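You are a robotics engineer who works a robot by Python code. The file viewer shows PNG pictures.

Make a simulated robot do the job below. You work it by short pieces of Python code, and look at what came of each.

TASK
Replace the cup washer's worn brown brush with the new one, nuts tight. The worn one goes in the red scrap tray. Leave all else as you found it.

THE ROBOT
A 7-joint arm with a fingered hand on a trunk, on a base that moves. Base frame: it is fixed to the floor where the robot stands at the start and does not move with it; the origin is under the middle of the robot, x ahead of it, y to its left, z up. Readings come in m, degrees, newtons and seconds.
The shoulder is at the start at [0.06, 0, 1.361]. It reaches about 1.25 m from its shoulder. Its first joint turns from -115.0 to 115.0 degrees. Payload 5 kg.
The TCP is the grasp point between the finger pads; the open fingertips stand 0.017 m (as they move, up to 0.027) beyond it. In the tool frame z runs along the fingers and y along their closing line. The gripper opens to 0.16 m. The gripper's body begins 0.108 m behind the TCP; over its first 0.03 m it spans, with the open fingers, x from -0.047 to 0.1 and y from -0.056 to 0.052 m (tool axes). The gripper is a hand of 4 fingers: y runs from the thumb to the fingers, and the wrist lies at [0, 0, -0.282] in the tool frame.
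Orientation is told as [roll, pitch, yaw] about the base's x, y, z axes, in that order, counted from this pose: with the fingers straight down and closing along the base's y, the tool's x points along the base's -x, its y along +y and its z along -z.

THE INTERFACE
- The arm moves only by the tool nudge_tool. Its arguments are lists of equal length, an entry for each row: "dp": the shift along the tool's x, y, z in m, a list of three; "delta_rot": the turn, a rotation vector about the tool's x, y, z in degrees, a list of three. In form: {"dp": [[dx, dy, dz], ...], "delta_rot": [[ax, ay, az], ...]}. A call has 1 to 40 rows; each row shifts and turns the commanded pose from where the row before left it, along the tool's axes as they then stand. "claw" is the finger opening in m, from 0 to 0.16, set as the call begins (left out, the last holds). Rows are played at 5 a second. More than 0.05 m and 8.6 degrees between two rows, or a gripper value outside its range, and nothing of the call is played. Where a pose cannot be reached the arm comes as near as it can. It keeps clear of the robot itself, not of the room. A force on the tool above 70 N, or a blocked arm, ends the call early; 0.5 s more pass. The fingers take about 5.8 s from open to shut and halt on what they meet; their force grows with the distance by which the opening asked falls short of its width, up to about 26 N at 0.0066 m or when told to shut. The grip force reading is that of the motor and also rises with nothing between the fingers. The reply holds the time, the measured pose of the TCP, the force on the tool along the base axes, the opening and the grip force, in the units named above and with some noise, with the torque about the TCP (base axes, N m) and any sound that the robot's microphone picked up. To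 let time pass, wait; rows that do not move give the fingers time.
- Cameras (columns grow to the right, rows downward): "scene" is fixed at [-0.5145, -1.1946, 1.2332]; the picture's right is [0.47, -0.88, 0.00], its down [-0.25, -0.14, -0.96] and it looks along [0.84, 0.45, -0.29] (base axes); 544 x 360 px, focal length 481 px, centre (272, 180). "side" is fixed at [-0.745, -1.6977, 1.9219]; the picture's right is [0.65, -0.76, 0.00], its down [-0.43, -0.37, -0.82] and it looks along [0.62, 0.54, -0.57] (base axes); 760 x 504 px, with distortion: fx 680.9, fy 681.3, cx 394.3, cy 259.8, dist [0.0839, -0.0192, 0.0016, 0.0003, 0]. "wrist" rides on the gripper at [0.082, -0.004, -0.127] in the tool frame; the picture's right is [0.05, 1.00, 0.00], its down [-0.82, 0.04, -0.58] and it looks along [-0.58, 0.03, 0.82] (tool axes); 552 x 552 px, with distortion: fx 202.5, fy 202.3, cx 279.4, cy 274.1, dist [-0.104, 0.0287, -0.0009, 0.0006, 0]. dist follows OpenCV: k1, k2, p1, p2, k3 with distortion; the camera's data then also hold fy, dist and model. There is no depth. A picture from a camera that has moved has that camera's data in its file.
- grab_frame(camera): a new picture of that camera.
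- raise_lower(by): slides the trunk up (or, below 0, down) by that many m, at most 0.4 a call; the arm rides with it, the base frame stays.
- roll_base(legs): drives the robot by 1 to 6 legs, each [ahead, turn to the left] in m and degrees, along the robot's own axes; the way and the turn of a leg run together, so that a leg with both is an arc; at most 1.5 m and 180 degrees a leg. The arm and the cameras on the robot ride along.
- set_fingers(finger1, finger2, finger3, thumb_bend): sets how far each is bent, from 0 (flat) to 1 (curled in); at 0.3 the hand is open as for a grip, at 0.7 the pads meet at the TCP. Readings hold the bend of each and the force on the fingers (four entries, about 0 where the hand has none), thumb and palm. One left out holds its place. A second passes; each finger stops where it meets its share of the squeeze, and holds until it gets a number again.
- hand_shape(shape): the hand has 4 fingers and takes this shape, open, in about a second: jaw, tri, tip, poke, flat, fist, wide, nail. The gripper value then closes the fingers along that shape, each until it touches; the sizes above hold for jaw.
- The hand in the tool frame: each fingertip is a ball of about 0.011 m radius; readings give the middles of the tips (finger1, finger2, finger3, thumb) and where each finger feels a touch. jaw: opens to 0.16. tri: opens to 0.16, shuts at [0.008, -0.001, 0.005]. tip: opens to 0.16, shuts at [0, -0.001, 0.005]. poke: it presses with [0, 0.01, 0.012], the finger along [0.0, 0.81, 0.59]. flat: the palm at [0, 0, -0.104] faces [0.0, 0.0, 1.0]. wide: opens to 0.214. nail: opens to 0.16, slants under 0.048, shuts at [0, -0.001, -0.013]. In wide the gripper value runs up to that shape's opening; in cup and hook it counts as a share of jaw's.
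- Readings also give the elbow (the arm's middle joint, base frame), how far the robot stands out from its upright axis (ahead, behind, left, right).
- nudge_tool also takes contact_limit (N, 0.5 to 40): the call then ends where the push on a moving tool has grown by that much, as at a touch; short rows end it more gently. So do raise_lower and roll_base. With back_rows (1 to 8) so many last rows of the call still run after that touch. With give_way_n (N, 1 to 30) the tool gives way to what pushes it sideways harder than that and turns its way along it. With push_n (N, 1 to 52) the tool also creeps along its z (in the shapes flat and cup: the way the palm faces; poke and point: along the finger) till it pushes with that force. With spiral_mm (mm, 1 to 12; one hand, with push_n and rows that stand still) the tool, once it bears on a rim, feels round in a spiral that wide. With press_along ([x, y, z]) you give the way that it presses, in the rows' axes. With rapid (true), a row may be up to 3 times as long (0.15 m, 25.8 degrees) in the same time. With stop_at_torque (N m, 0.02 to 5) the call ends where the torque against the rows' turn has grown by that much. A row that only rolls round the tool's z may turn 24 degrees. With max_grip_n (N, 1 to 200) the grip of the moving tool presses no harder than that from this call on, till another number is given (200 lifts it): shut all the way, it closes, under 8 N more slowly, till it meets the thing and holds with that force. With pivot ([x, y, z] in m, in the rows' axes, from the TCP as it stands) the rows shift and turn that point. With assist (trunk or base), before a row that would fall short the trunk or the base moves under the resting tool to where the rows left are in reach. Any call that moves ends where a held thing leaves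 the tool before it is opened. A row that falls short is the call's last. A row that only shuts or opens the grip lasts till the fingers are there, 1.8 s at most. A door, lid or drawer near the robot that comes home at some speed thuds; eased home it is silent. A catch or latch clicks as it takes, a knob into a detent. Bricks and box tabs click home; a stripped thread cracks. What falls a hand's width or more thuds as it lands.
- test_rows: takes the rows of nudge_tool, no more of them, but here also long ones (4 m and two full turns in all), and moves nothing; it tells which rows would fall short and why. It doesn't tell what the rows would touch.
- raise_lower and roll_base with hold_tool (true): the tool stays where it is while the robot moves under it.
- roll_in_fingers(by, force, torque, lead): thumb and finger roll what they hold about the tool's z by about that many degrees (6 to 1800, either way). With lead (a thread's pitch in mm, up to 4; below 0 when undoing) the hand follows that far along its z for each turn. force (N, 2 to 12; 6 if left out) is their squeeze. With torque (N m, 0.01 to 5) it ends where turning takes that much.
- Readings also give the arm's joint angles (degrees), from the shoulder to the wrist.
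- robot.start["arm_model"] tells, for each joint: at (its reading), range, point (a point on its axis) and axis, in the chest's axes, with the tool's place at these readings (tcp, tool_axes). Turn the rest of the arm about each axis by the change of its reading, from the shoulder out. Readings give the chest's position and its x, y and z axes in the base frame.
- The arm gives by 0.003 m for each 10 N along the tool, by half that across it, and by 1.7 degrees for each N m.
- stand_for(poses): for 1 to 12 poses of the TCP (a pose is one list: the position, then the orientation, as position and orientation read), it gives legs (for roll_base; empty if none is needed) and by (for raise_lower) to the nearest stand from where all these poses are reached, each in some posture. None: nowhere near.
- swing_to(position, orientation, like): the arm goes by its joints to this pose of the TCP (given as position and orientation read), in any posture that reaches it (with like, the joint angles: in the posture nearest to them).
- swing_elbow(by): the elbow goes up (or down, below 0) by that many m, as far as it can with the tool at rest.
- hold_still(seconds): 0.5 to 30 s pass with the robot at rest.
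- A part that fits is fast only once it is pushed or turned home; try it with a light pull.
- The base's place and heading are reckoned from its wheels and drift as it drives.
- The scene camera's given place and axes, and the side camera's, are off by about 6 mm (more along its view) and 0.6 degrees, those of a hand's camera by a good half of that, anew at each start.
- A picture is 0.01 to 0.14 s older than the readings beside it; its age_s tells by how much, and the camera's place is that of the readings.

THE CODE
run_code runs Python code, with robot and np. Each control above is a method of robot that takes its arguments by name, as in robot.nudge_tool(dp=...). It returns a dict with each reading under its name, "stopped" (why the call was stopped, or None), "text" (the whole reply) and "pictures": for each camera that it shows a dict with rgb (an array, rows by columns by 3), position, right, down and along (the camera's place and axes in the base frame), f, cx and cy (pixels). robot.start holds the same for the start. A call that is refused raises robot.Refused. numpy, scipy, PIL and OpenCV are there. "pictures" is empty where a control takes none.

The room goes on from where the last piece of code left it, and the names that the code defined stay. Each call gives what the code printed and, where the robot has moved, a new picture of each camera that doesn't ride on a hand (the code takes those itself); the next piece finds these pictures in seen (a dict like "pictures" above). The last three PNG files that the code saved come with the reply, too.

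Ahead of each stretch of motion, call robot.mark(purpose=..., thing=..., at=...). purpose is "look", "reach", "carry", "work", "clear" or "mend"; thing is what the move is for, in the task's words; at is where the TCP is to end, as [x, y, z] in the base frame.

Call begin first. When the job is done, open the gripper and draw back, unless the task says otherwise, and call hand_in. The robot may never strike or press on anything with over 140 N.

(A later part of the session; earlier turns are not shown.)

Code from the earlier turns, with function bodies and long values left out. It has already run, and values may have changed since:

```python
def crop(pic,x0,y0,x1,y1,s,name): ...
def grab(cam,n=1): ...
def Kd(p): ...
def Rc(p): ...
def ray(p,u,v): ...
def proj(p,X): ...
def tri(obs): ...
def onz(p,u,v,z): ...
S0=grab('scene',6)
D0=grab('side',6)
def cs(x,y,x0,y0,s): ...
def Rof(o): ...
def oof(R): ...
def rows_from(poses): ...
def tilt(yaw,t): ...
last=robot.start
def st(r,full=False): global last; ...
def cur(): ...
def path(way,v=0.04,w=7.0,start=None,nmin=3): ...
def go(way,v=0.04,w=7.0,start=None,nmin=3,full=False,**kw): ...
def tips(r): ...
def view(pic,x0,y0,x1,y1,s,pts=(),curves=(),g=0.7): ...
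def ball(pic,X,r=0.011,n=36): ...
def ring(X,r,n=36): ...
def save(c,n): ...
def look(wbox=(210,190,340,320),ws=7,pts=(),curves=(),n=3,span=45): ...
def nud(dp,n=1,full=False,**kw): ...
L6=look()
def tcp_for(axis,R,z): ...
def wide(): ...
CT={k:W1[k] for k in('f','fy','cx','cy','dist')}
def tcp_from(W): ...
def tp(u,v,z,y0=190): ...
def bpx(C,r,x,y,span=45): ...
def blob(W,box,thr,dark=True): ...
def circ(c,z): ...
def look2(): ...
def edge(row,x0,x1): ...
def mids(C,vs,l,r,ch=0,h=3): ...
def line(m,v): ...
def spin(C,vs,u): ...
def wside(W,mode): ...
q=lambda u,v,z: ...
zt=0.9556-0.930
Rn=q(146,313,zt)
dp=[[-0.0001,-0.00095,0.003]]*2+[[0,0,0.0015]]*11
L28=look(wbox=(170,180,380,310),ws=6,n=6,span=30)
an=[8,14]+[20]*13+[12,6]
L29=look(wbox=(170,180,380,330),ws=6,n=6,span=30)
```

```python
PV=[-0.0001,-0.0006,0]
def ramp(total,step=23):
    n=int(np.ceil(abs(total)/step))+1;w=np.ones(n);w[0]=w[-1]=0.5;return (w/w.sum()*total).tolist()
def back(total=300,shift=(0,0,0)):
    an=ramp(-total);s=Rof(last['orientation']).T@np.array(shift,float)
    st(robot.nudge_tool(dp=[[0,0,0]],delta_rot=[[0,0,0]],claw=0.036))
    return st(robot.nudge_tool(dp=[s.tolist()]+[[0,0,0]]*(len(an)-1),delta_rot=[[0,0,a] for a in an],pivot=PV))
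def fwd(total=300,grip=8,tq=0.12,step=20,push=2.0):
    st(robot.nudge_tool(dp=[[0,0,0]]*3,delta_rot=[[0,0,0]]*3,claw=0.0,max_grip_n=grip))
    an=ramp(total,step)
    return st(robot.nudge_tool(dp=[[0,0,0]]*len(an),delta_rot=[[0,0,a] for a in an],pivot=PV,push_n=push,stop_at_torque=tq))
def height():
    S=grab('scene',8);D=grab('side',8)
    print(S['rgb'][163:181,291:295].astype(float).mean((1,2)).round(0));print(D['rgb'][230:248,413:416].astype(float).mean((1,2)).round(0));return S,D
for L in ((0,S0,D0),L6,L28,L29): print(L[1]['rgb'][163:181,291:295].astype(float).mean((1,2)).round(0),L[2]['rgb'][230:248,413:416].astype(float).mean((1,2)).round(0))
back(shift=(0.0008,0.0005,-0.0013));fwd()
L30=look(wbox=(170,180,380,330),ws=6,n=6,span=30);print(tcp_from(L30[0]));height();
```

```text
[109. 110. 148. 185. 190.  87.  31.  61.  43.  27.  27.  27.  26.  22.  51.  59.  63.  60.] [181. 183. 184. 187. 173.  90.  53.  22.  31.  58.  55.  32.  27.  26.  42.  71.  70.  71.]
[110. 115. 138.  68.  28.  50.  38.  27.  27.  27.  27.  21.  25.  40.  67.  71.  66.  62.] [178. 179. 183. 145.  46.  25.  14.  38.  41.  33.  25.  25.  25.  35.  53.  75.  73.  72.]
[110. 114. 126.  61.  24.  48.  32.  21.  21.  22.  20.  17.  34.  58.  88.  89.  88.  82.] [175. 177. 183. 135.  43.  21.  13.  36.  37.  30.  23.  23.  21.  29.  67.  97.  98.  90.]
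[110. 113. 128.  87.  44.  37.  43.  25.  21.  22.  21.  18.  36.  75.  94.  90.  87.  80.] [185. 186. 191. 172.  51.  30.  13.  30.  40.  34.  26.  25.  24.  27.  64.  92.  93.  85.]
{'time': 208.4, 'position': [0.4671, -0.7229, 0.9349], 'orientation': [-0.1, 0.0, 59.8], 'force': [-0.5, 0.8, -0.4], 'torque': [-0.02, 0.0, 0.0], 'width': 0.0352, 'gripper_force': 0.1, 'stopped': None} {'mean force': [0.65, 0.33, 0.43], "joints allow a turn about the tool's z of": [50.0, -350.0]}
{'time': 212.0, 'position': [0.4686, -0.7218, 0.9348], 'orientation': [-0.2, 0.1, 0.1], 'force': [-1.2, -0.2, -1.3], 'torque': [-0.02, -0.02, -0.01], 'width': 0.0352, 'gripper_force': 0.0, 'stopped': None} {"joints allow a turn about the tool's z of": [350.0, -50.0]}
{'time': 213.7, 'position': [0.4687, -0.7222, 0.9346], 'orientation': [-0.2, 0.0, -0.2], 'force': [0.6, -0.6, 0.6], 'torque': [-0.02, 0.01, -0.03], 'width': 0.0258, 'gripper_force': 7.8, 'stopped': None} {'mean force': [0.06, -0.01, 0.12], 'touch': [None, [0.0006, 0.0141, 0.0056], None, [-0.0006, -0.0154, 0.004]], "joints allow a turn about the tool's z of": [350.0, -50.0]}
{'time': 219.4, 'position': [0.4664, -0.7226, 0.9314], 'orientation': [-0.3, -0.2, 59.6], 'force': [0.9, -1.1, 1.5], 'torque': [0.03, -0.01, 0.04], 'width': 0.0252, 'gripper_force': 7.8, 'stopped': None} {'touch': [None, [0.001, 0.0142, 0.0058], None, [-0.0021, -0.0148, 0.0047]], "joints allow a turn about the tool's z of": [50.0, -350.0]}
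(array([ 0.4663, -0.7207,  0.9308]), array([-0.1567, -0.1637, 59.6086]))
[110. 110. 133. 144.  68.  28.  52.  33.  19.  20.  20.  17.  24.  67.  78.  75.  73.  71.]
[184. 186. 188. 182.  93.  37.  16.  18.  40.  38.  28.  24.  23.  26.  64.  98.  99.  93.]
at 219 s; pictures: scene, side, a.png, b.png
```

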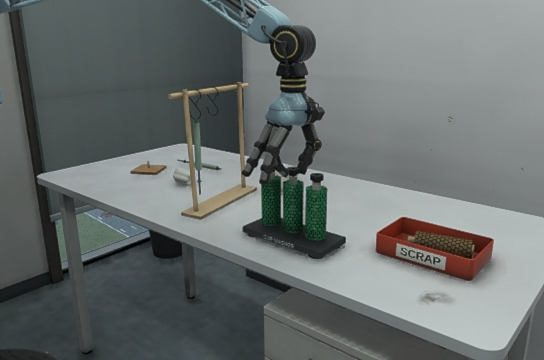

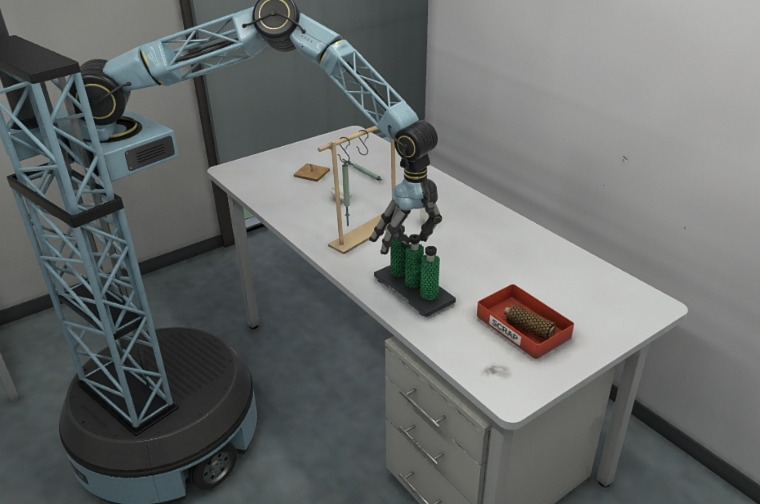

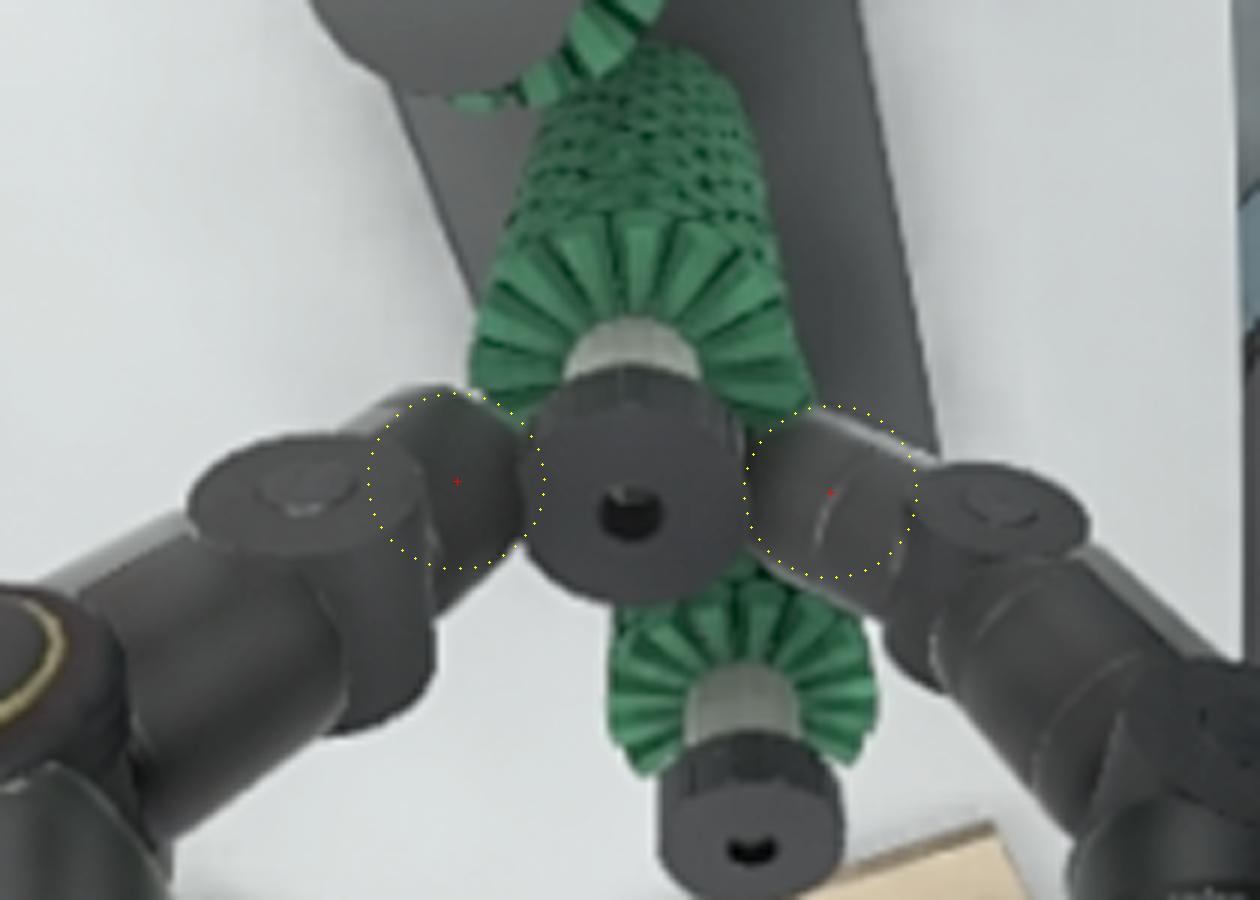

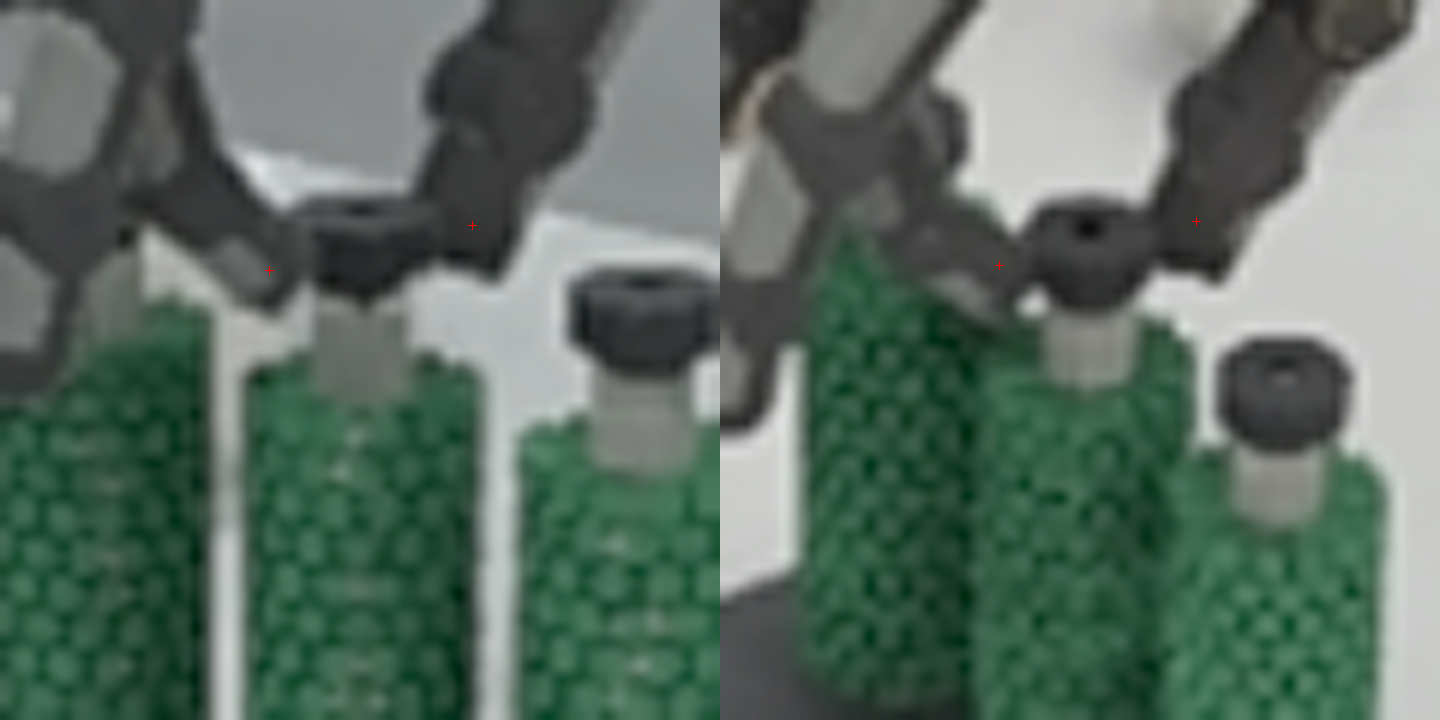

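```python
def turn(total,tq,step=20,**kw):
    an=ramp(total,step)
    return st(robot.nudge_tool(dp=[[0,0,0]]*len(an),delta_rot=[[0,0,a] for a in an],pivot=PV,stop_at_torque=tq,**kw))
for i in range(2):
    back(shift=(0.0002,-0.0002,0.0015) if i==0 else (0,0,0.0007));fwd(push=1.2);height()
    if last['stopped']: break
print(last['text'])
L31=look(wbox=(170,180,380,330),ws=6,n=6,span=30);print(tcp_from(L31[0]))
```

```text
{'time': 220.9, 'position': [0.4683, -0.7217, 0.9316], 'orientation': [-0.1, -0.3, 59.8], 'force': [0.1, -0.5, -0.5], 'torque': [0.03, 0.01, 0.0], 'width': 0.0353, 'gripper_force': 0.1, 'stopped': None} {'mean force': [0.43, -0.48, 0.65], "joints allow a turn about the tool's z of": [50.0, -350.0]}
{'time': 224.5, 'position': [0.4679, -0.7218, 0.932], 'orientation': [0.3, -0.1, 0.2], 'force': [0.3, -0.7, 0.5], 'torque': [-0.02, 0.01, 0.02], 'width': 0.0357, 'gripper_force': 0.0, 'stopped': None} {"joints allow a turn about the tool's z of": [350.0, -50.0]}
{'time': 226.2, 'position': [0.4681, -0.7216, 0.9316], 'orientation': [0.4, -0.3, 0.0], 'force': [0.5, -0.7, 1.1], 'torque': [0.05, 0.0, 0.02], 'width': 0.0254, 'gripper_force': 8.2, 'stopped': None} {'mean force': [-0.22, -0.09, 0.17], 'touch': [None, [-0.0012, 0.0142, 0.0062], None, [0.0012, -0.0161, 0.0047]], "joints allow a turn about the tool's z of": [350.0, -50.0]}
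{'time': 231.6, 'position': [0.4676, -0.7215, 0.9306], 'orientation': [-0.3, -0.3, 59.9], 'force': [-2.1, 0.9, 0.8], 'torque': [0.02, 0.06, 0.01], 'width': 0.0257, 'gripper_force': 8.3, 'stopped': None} {'touch': [None, [-0.0015, 0.0149, 0.0055], None, [0.001, -0.0151, 0.0039]], "joints allow a turn about the tool's z of": [50.0, -350.0]}
[110. 110. 133. 156.  90.  37.  45.  42.  20.  17.  17.  14.  29.  75.  81.  71.  70.  70.]
[184. 186. 187. 190. 125.  41.  25.  13.  37.  39.  34.  27.  26.  25.  60.  93.  92.  88.]
{'time': 233.1, 'position': [0.4677, -0.7216, 0.9303], 'orientation': [-0.3, -0.3, 59.9], 'force': [0.3, 0.7, 0.0], 'torque': [-0.02, -0.01, 0.0], 'width': 0.0351, 'gripper_force': 0.1, 'stopped': None} {'mean force': [-0.38, -0.12, 0.68], "joints allow a turn about the tool's z of": [50.0, -350.0]}
{'time': 236.8, 'position': [0.4684, -0.722, 0.9306], 'orientation': [-0.1, -0.1, 0.0], 'force': [0.7, -0.1, 0.4], 'torque': [0.0, -0.01, 0.0], 'width': 0.0351, 'gripper_force': 0.0, 'stopped': None} {"joints allow a turn about the tool's z of": [350.0, -50.0]}
{'time': 238.5, 'position': [0.4679, -0.7217, 0.9303], 'orientation': [-0.1, -0.1, -0.1], 'force': [0.5, -0.2, -0.6], 'torque': [0.02, 0.0, 0.01], 'width': 0.0241, 'gripper_force': 8.1, 'stopped': None} {'mean force': [0.22, -0.62, 0.13], 'touch': [None, [0.0005, 0.0122, 0.0059], None, [0.0006, -0.0155, 0.0036]], "joints allow a turn about the tool's z of": [350.0, -50.0]}
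{'time': 244.1, 'position': [0.4681, -0.722, 0.9283], 'orientation': [-0.2, -0.2, 59.8], 'force': [1.1, 0.2, 3.8], 'torque': [0.0, 0.02, 0.03], 'width': 0.0244, 'gripper_force': 7.9, 'stopped': None} {'touch': [None, [-0.0003, 0.0138, 0.0056], None, [0.0005, -0.0155, 0.004]], "joints allow a turn about the tool's z of": [50.0, -350.0]}
[109. 110. 137. 160. 136.  60.  29.  52.  26.  18.  20.  20.  16.  32.  78.  67.  68.  67.]
[184. 185. 186. 191. 149.  56.  33.  13.  28.  39.  33.  24.  22.  23.  58.  89.  91.  84.]
time: 244.1
position: [0.4681, -0.722, 0.9283]
orientation: [-0.2, -0.2, 59.8]
force: [1.1, 0.2, 3.8]
torque: [0.0, 0.02, 0.03]
width: 0.0244
gripper_force: 7.9
shape: tip
bend: [0.26, 0.64, 0.27, 0.64]
finger forces: [0.1, 7.8, 0.0, 0.0, 7.8, 0.0]
fingertips: [[0.0303, 0.0963, 0.005], [-0.0004, 0.0225, 0.0055], [-0.0295, 0.0945, 0.0042], [0.0005, -0.0247, 0.0039]]
touch: [-, [-0.0003, 0.0138, 0.0056], -, [0.0005, -0.0155, 0.004]]
joint angles: [39.6, 66.9, -39.7, 71.3, 44.8, 57.0, 124.2]
elbow: [0.4036, -0.3218, 1.4349]
joints allow a turn about the tool's z of: [50.0, -350.0]
trunk travel left (down, up): [-0.626, 0.364]
robot x, y, heading: [-0.0008, 0.0039, -0.0]
stands out: [0.544, 0.31, 0.35, 0.822]
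chest position: [0.0001, -0.0005, 1.2704]
chest axes: [[1.0, 0.0, 0.0], [0.0, 1.0, 0.0001], [0.0, -0.0001, 1.0]]
(array([ 0.4676, -0.7208,  0.9279]), array([-0.2339, -0.2896, 59.8734]))
at 244 s; pictures: scene, side, a.png, b.png
```

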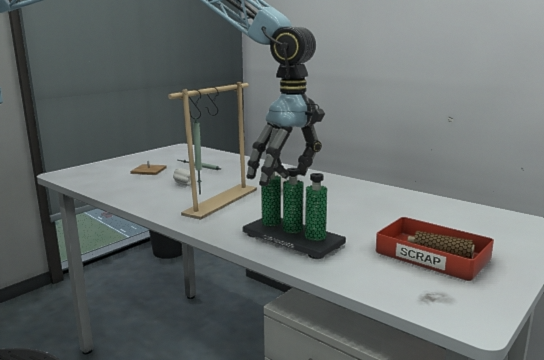

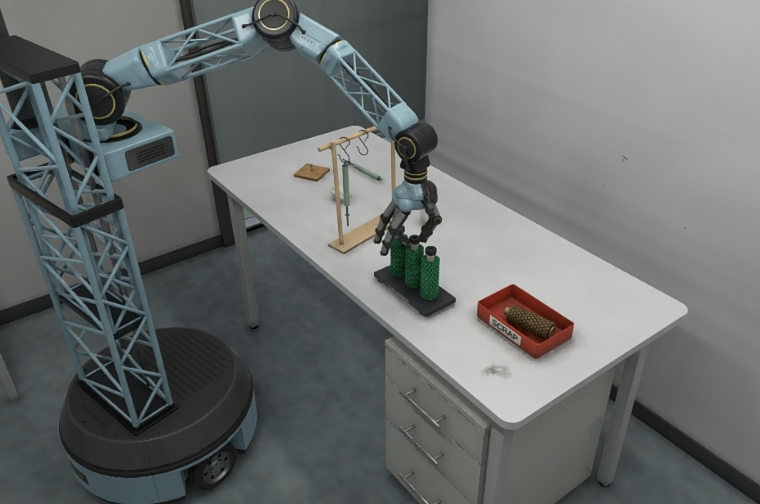

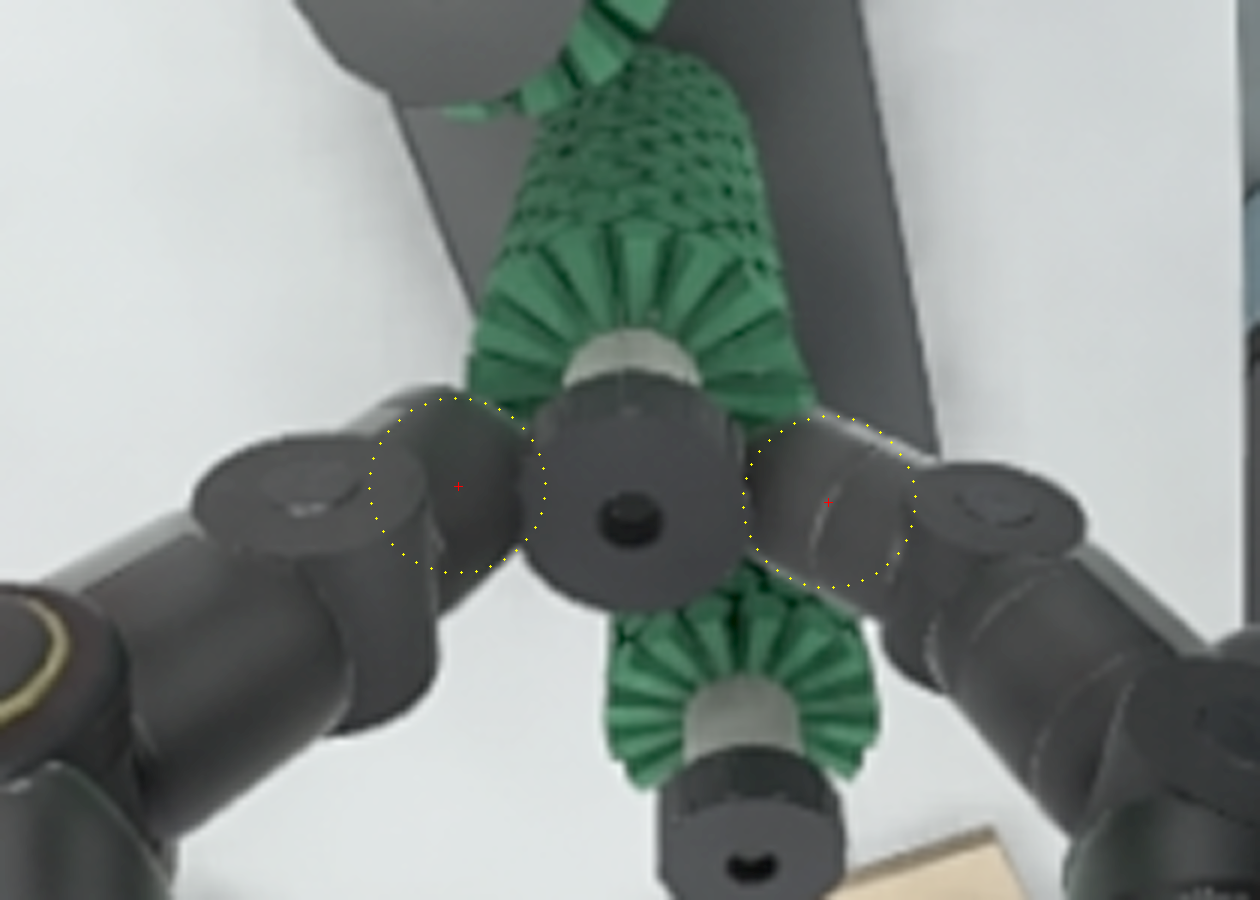

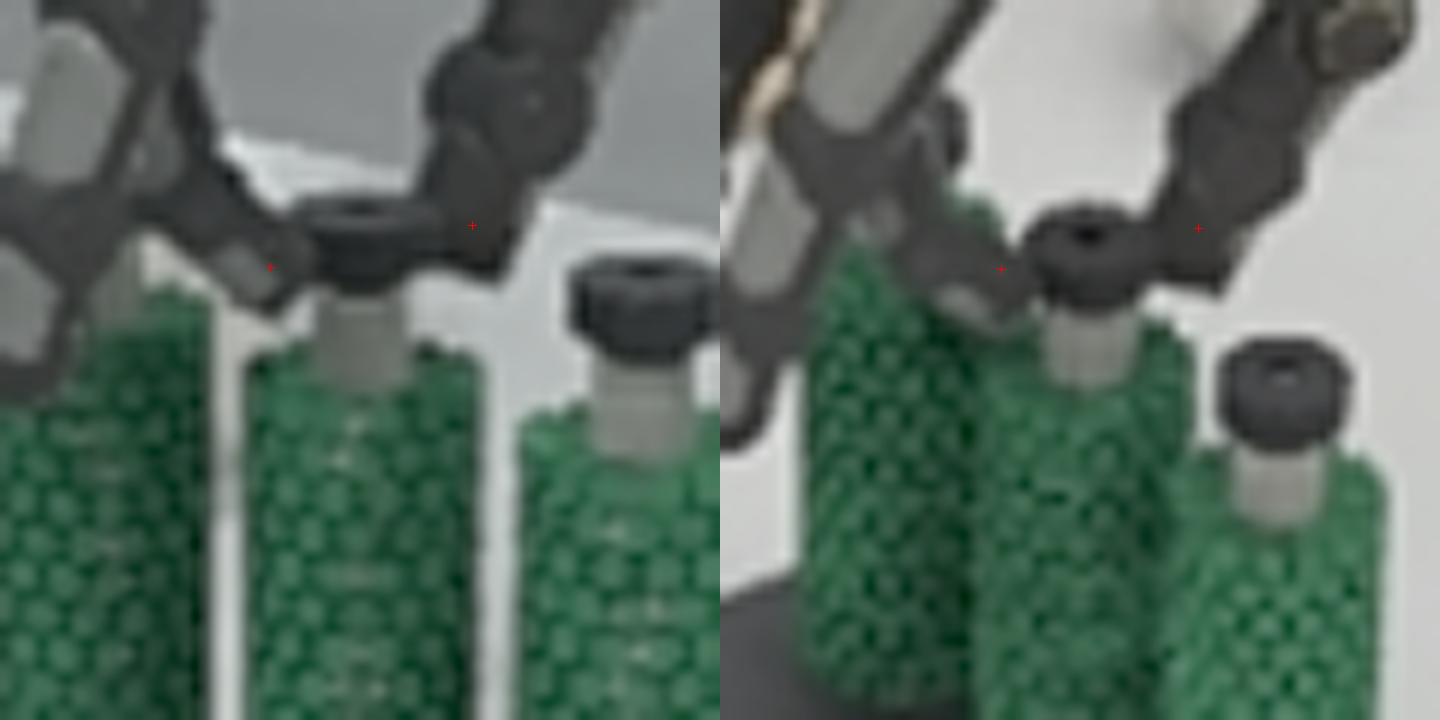

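```python
back(shift=(0,0,0.002))
st(robot.nudge_tool(dp=[[0,0,0]]*3,delta_rot=[[0,0,0]]*3,claw=0.0,max_grip_n=20))
an=[8]+[18]*7+[8]*23
st(robot.nudge_tool(dp=[[0,0,a/360*0.00125] for a in an],delta_rot=[[0,0,a] for a in an],pivot=PV,stop_at_torque=0.15),True)
height()
L32=look(wbox=(170,180,380,330),ws=6,n=6,span=30);print(tcp_from(L32[0]))
```

```text
{'time': 245.6, 'position': [0.4678, -0.7215, 0.9278], 'orientation': [-0.2, -0.2, 59.8], 'force': [1.0, 0.7, -0.4], 'torque': [-0.01, 0.02, -0.02], 'width': 0.0359, 'gripper_force': 0.0, 'stopped': None} {'mean force': [0.26, -0.17, 1.21], "joints allow a turn about the tool's z of": [50.0, -350.0]}
Traceback (most recent call last):
  File "code44", line 2, in <module>
    back(shift=(0,0,0.002))
    ~~~~^^^^^^^^^^^^^^^^^^^
  File "code42", line 8, in back
    return st(robot.nudge_tool(dp=[s.tolist()]+[[0,0,0]]*(len(an)-1),delta_rot=[[0,0,a] for a in an],pivot=PV))
              ~~~~~~~~~~~~~~~~^^^^^^^^^^^^^^^^^^^^^^^^^^^^^^^^^^^^^^^^^^^^^^^^^^^^^^^^^^^^^^^^^^^^^^^^^^^^^^^^
Refused: row 1 steps farther than a row can; nothing moved
at 246 s; pictures: scene, side
```

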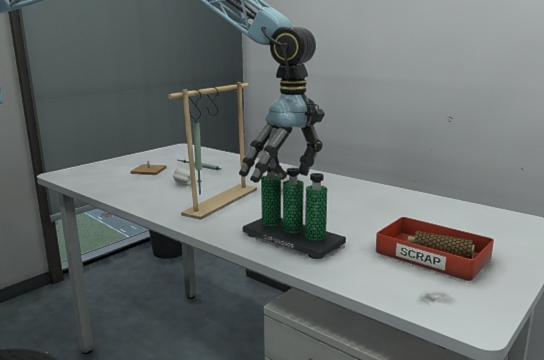

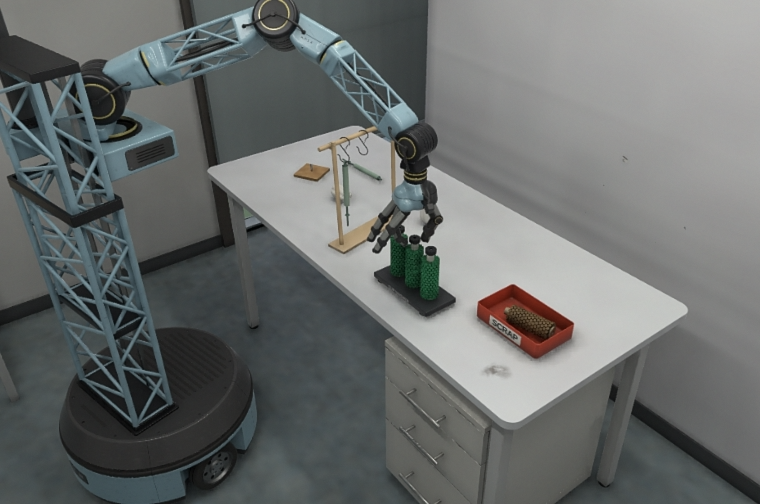

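```python
an=[-8]+[-22]*13+[-6]
st(robot.nudge_tool(dp=[[0,0,-0.0024]]+[[0,0,0]]*(len(an)-1),delta_rot=[[0,0,a] for a in an],pivot=PV))
st(robot.nudge_tool(dp=[[0,0,0]]*3,delta_rot=[[0,0,0]]*3,claw=0.0,max_grip_n=20))
an=[8]+[18]*7+[8]*23
st(robot.nudge_tool(dp=[[0,0,a/360*0.00125] for a in an],delta_rot=[[0,0,a] for a in an],pivot=PV,stop_at_torque=0.15),True)
height()
L32=look(wbox=(170,180,380,330),ws=6,n=6,span=30);print(tcp_from(L32[0]))
```

```text
{'time': 249.3, 'position': [0.4678, -0.7221, 0.9303], 'orientation': [0.1, -0.1, 0.0], 'force': [0.2, -0.8, 0.4], 'torque': [0.04, -0.02, 0.05], 'width': 0.0359, 'gripper_force': 0.1, 'stopped': None} {"joints allow a turn about the tool's z of": [350.0, -50.0]}
{'time': 251.2, 'position': [0.4688, -0.7219, 0.9298], 'orientation': [0.1, -0.1, -0.1], 'force': [-0.5, -2.1, 0.3], 'torque': [-0.03, -0.01, -0.04], 'width': 0.0243, 'gripper_force': 20.2, 'stopped': None} {'mean force': [0.18, -1.09, 0.01], 'touch': [None, [0.0011, 0.0139, 0.0062], None, [-0.0014, -0.0155, 0.0045]], "joints allow a turn about the tool's z of": [350.0, -50.0]}
time: 257.9
position: [0.4674, -0.7219, 0.93]
orientation: [0.1, -0.1, 54.6]
force: [0.3, -2.4, 0.2]
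torque: [-0.02, -0.02, 0.04]
width: 0.0239
gripper_force: 20.1
shape: tip
bend: [0.27, 0.65, 0.27, 0.64]
finger forces: [0.1, 16.6, 0.1, 0.1, 18.9, 0.0]
fingertips: [[0.0296, 0.0948, 0.0047], [0.0003, 0.0213, 0.0056], [-0.0299, 0.0948, 0.0041], [0.0002, -0.0238, 0.0043]]
touch: [-, [-0.0003, 0.0137, 0.0057], -, [0.0003, -0.0151, 0.0042]]
joint angles: [39.3, 67.2, -40.3, 71.1, 45.1, 57.5, 129.5]
elbow: [0.4056, -0.321, 1.436]
joints allow a turn about the tool's z of: [50.0, -350.0]
trunk travel left (down, up): [-0.626, 0.364]
robot x, y, heading: [-0.0008, 0.0039, -0.0]
stands out: [0.542, 0.31, 0.35, 0.818]
chest position: [0.0006, -0.0009, 1.2704]
chest axes: [[1.0, -0.0001, -0.0004], [0.0001, 1.0, 0.0004], [0.0004, -0.0004, 1.0]]
stopped in row 31: the torque grew by the amount asked; the commanded pose is now the measured one
[109. 109. 136. 162. 166.  76.  25.  47.  35.  19.  17.  18.  15.  22.  61.  74.  78.  80.]
[184. 185. 186. 188. 179.  84.  34.  15.  26.  48.  38.  31.  28.  27.  49.  90.  91.  89.]
(array([ 0.4678, -0.7212,  0.9272]), array([ 0.1255, -0.0574, 54.5917]))
at 258 s; pictures: scene, side, a.png, b.png
```

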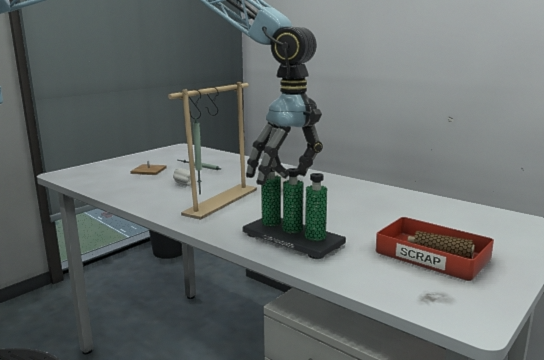

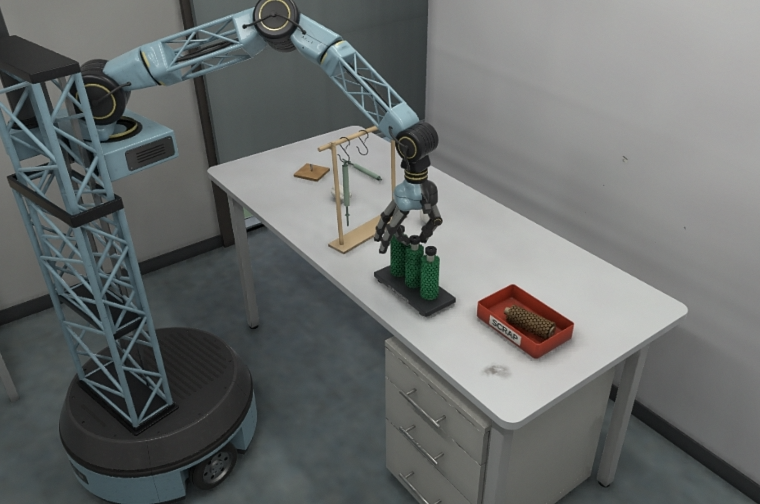

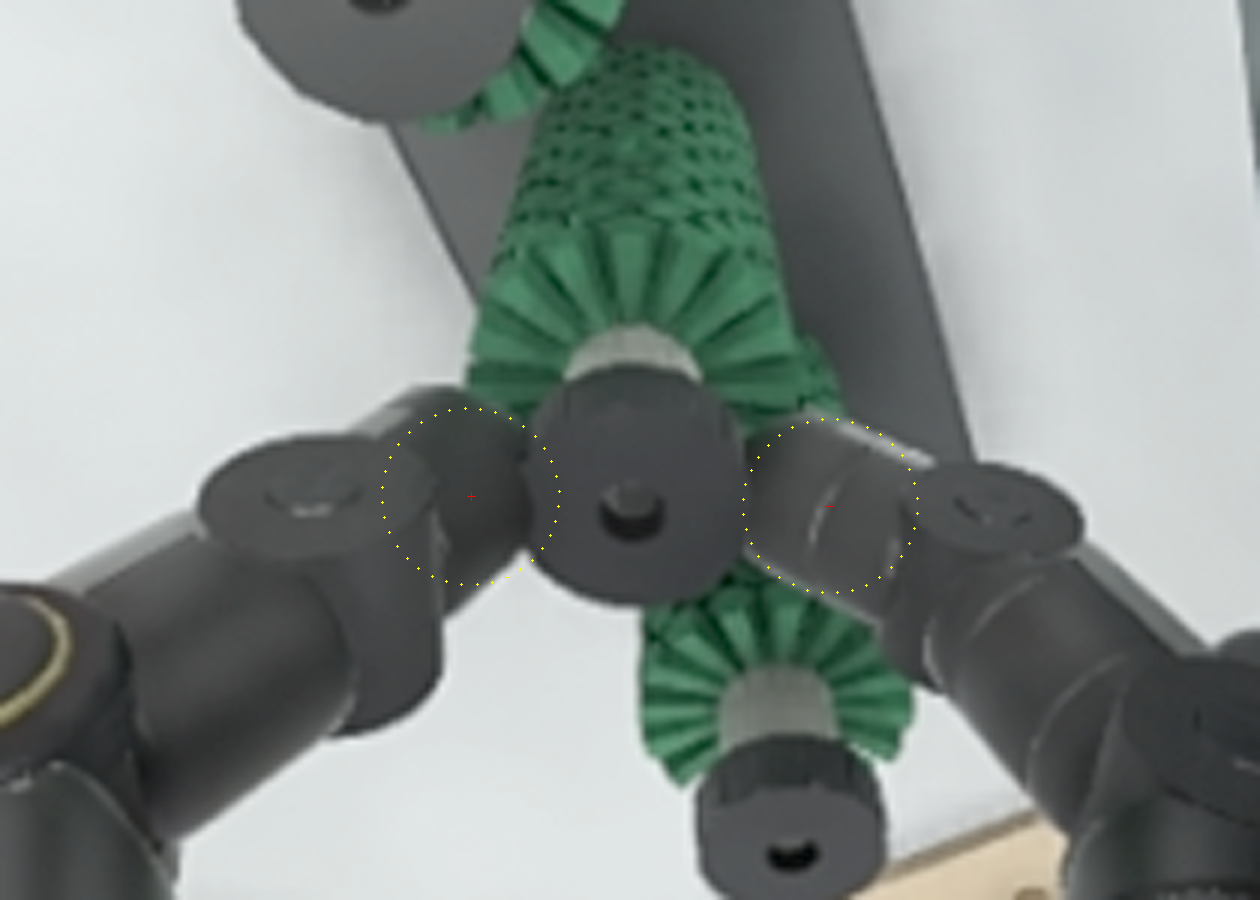

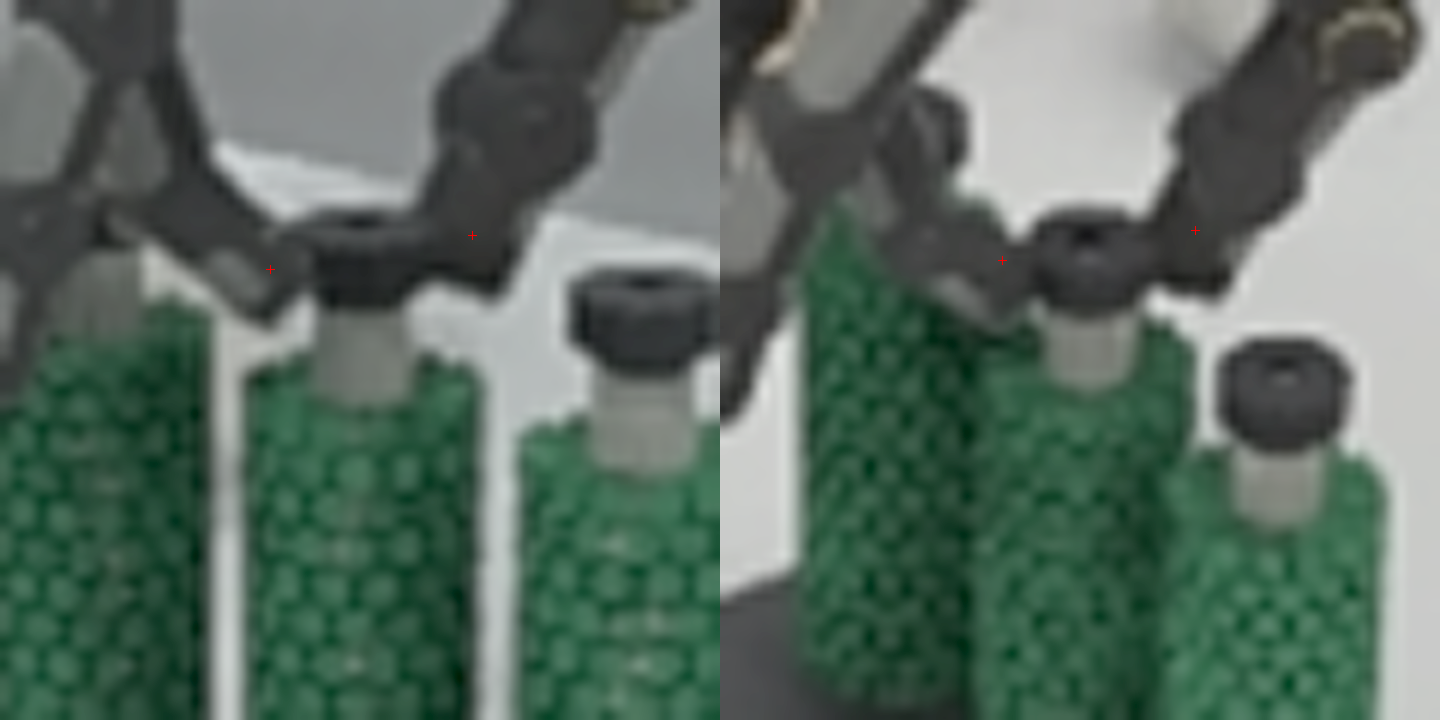

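```python
log=[]
for i in range(14):
    r=robot.nudge_tool(dp=[[0,0,0]]*2,delta_rot=[[0,0,1.5]]*2,pivot=PV,stop_at_torque=0.3,max_grip_n=26);last=r
    log.append((r['orientation'][2],r['torque'][2]));print(r['time'],r['orientation'],r['torque'],r['force'],r['gripper_force'],r['stopped'],{k:v for k,v in r.items() if 'sound' in k or 'hear' in k})
    if r['torque'][2]>0.36 or r['stopped'] or (i>2 and log[-1][1]<log[-3][1]+0.01): break
L33=look(wbox=(170,180,380,330),ws=6,n=6,span=60);height();
```

```text
258.6 [0.1, 0.0, 51.6] [-0.02, 0.0, 0.26] [1.5, -1.8, 1.0] 26.1 None {}
259.2 [0.1, -0.1, 49.1] [-0.04, 0.03, 0.32] [-0.4, -2.8, -0.1] 26.0 None {}
259.9 [0.4, -0.1, 46.2] [-0.05, 0.01, 0.34] [1.3, -3.6, 0.6] 25.7 None {}
260.6 [-0.1, 0.0, 43.0] [0.0, 0.03, 0.36] [1.9, -3.0, -0.6] 26.4 None {}
261.3 [0.0, 0.0, 40.4] [-0.01, -0.02, 0.42] [2.5, -2.5, 0.0] 26.2 None {}
[109. 109. 138. 168. 172.  79.  27.  50.  38.  24.  23.  24.  22.  22.  59.  74.  80.  78.]
[185. 186. 186. 187. 181.  85.  34.  14.  25.  47.  38.  29.  24.  22.  45.  94.  98.  94.]
at 261 s; pictures: scene, side, a.png, b.png
```

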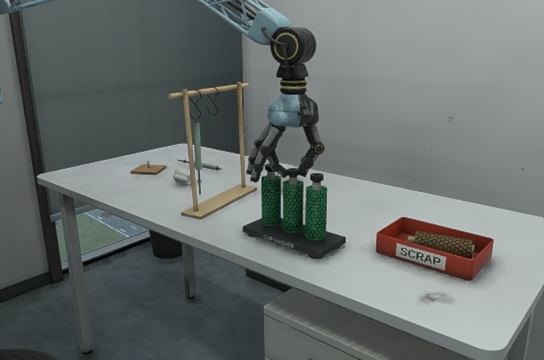

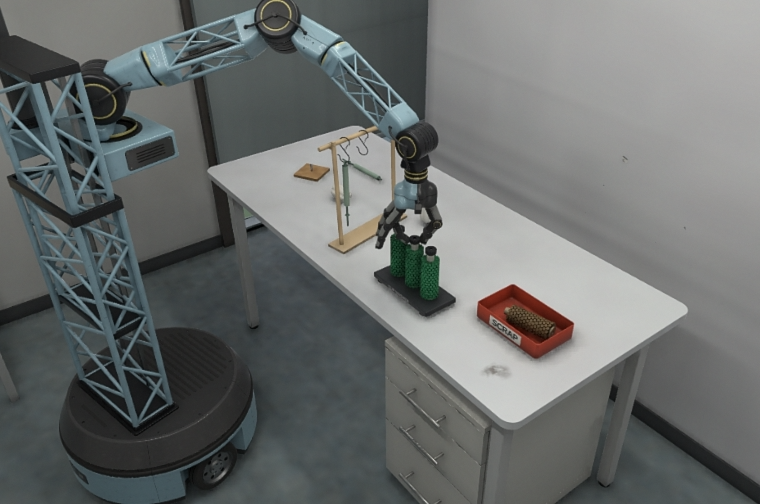

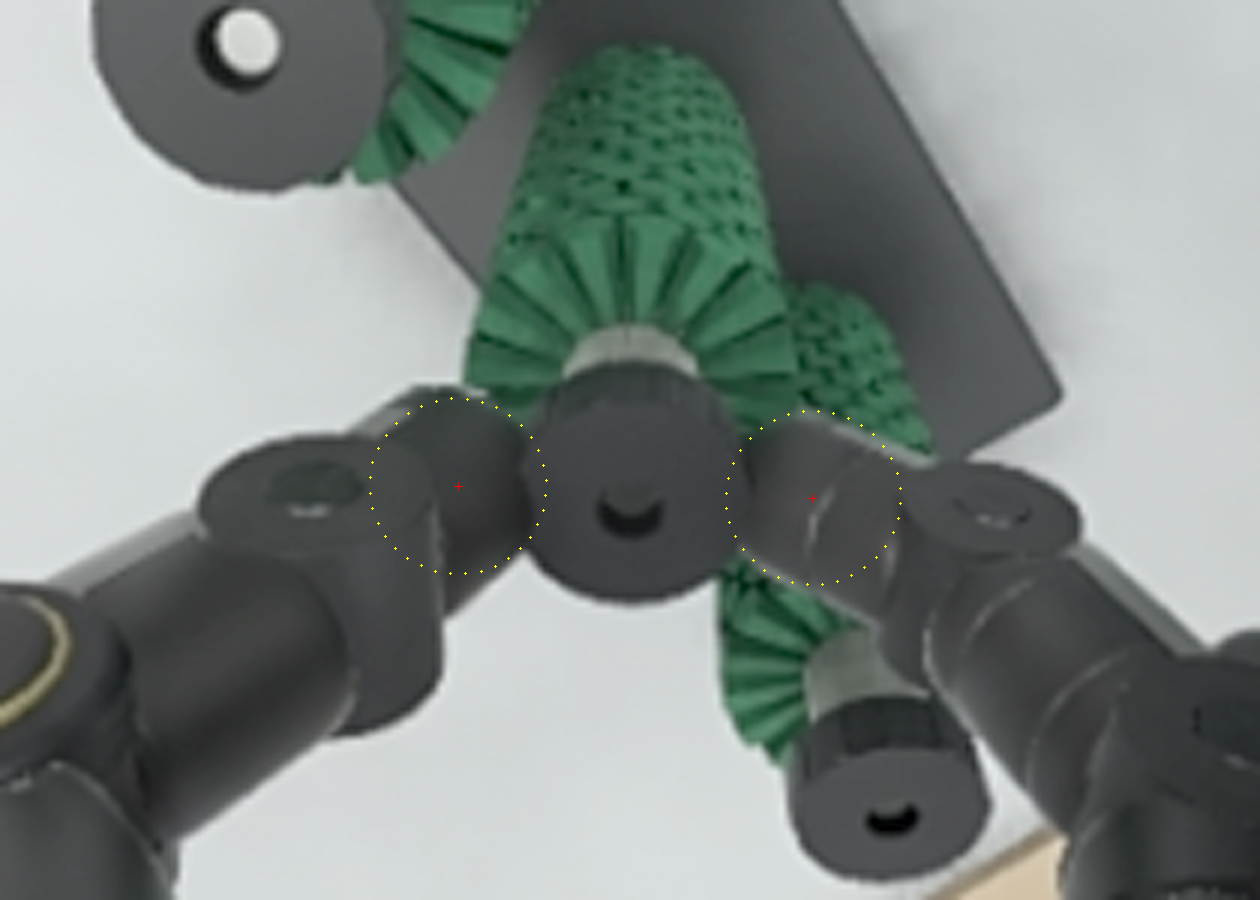

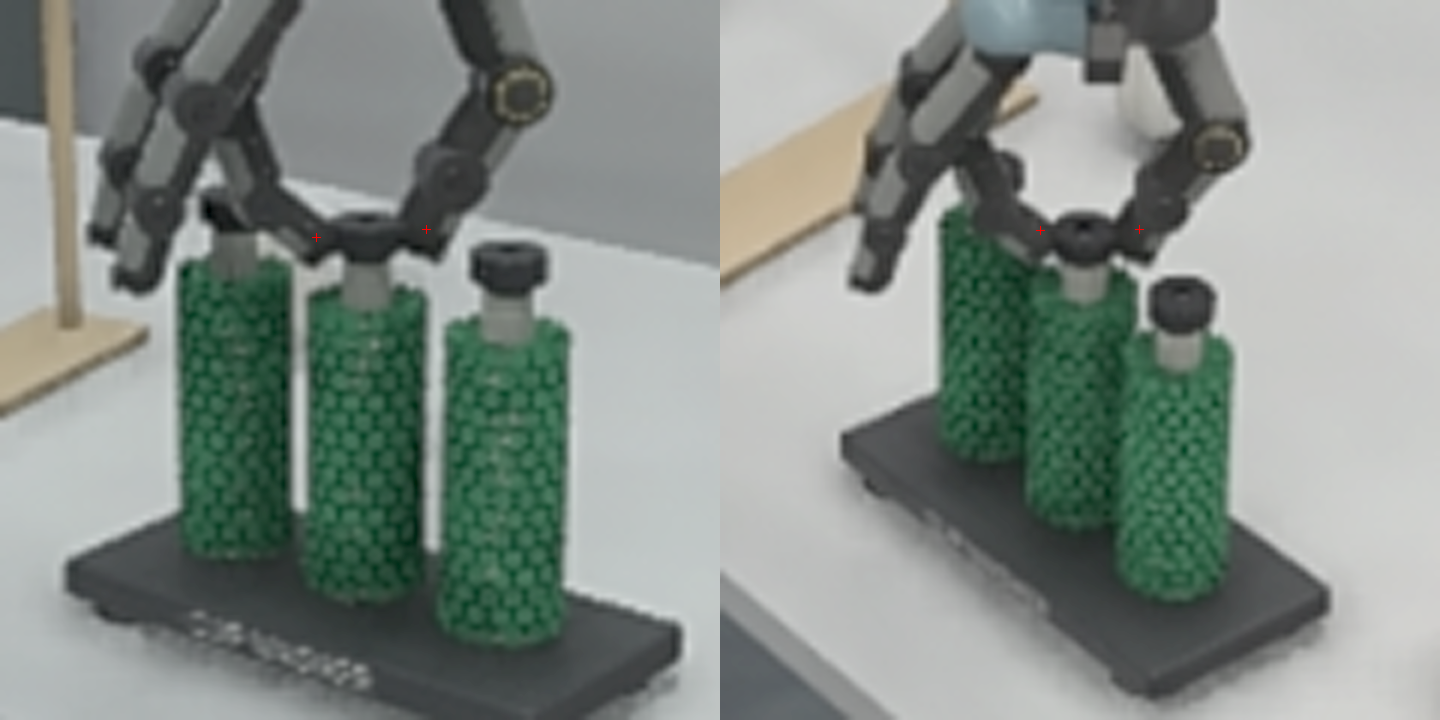

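```python
for i in range(3):
    r=robot.nudge_tool(dp=[[0,0,0]]*3,delta_rot=[[0,0,1.7]]*3,pivot=PV,stop_at_torque=0.3);last=r
    log.append((r['orientation'][2],r['torque'][2]));print(r['time'],r['orientation'],r['torque'],r['force'],r['gripper_force'],r['stopped'],[k for k in r if k not in robot.start])
    if r['torque'][2]>0.53 or r['stopped'] or log[-1][1]<log[-2][1]+0.005: break
print(r['text'])
L34=look(wbox=(170,170,380,330),ws=6,n=8,span=60);height();
save(np.hstack([view(L[0],252,236,298,286,9,g=0.45) for L in (L32,L33,L34)]),'c.png')
```

```text
262.3 [0.3, -0.1, 35.5] [-0.01, 0.01, 0.44] [-0.8, 0.9, 0.1] 26.3 None ['touch', "joints allow a turn about the tool's z of"]
263.7 [0.3, 0.1, 30.4] [0.02, 0.01, 0.46] [1.6, -2.7, -1.0] 25.8 None ['touch', "joints allow a turn about the tool's z of"]
264.8 [0.1, 0.0, 25.0] [0.01, 0.04, 0.55] [3.8, -2.8, -0.5] 25.4 None ['touch', "joints allow a turn about the tool's z of"]
time: 264.8
position: [0.4685, -0.7215, 0.929]
orientation: [0.1, 0.0, 25.0]
force: [3.8, -2.8, -0.5]
torque: [0.01, 0.04, 0.55]
width: 0.0236
gripper_force: 25.4
shape: tip
bend: [0.27, 0.65, 0.27, 0.64]
finger forces: [0.0, 25.2, 0.0, 0.0, 29.0, 0.1]
fingertips: [[0.0296, 0.0948, 0.0047], [-0.0004, 0.0206, 0.0062], [-0.0299, 0.0948, 0.0041], [0.0002, -0.0238, 0.0043]]
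touch: [-, [-0.0012, 0.0139, 0.0063], -, [0.0012, -0.0153, 0.0042]]
joint angles: [37.1, 68.8, -44.9, 71.3, 50.0, 59.4, 156.8]
elbow: [0.42, -0.314, 1.4228]
joints allow a turn about the tool's z of: [20.0, -360.0]
trunk travel left (down, up): [-0.626, 0.364]
robot x, y, heading: [-0.0008, 0.0039, -0.0]
stands out: [0.537, 0.31, 0.35, 0.8]
chest position: [0.0004, -0.0011, 1.2703]
chest axes: [[1.0, 0.0001, -0.0004], [-0.0001, 1.0, 0.0006], [0.0004, -0.0006, 1.0]]
[109. 110. 138. 167. 170.  79.  26.  51.  41.  22.  21.  23.  20.  22.  56.  71.  88.  87.]
[184. 185. 185. 188. 181.  85.  32.  14.  25.  48.  38.  30.  27.  25.  46.  92.  98.  96.]
at 265 s; pictures: scene, side, a.png, b.png, c.png
```

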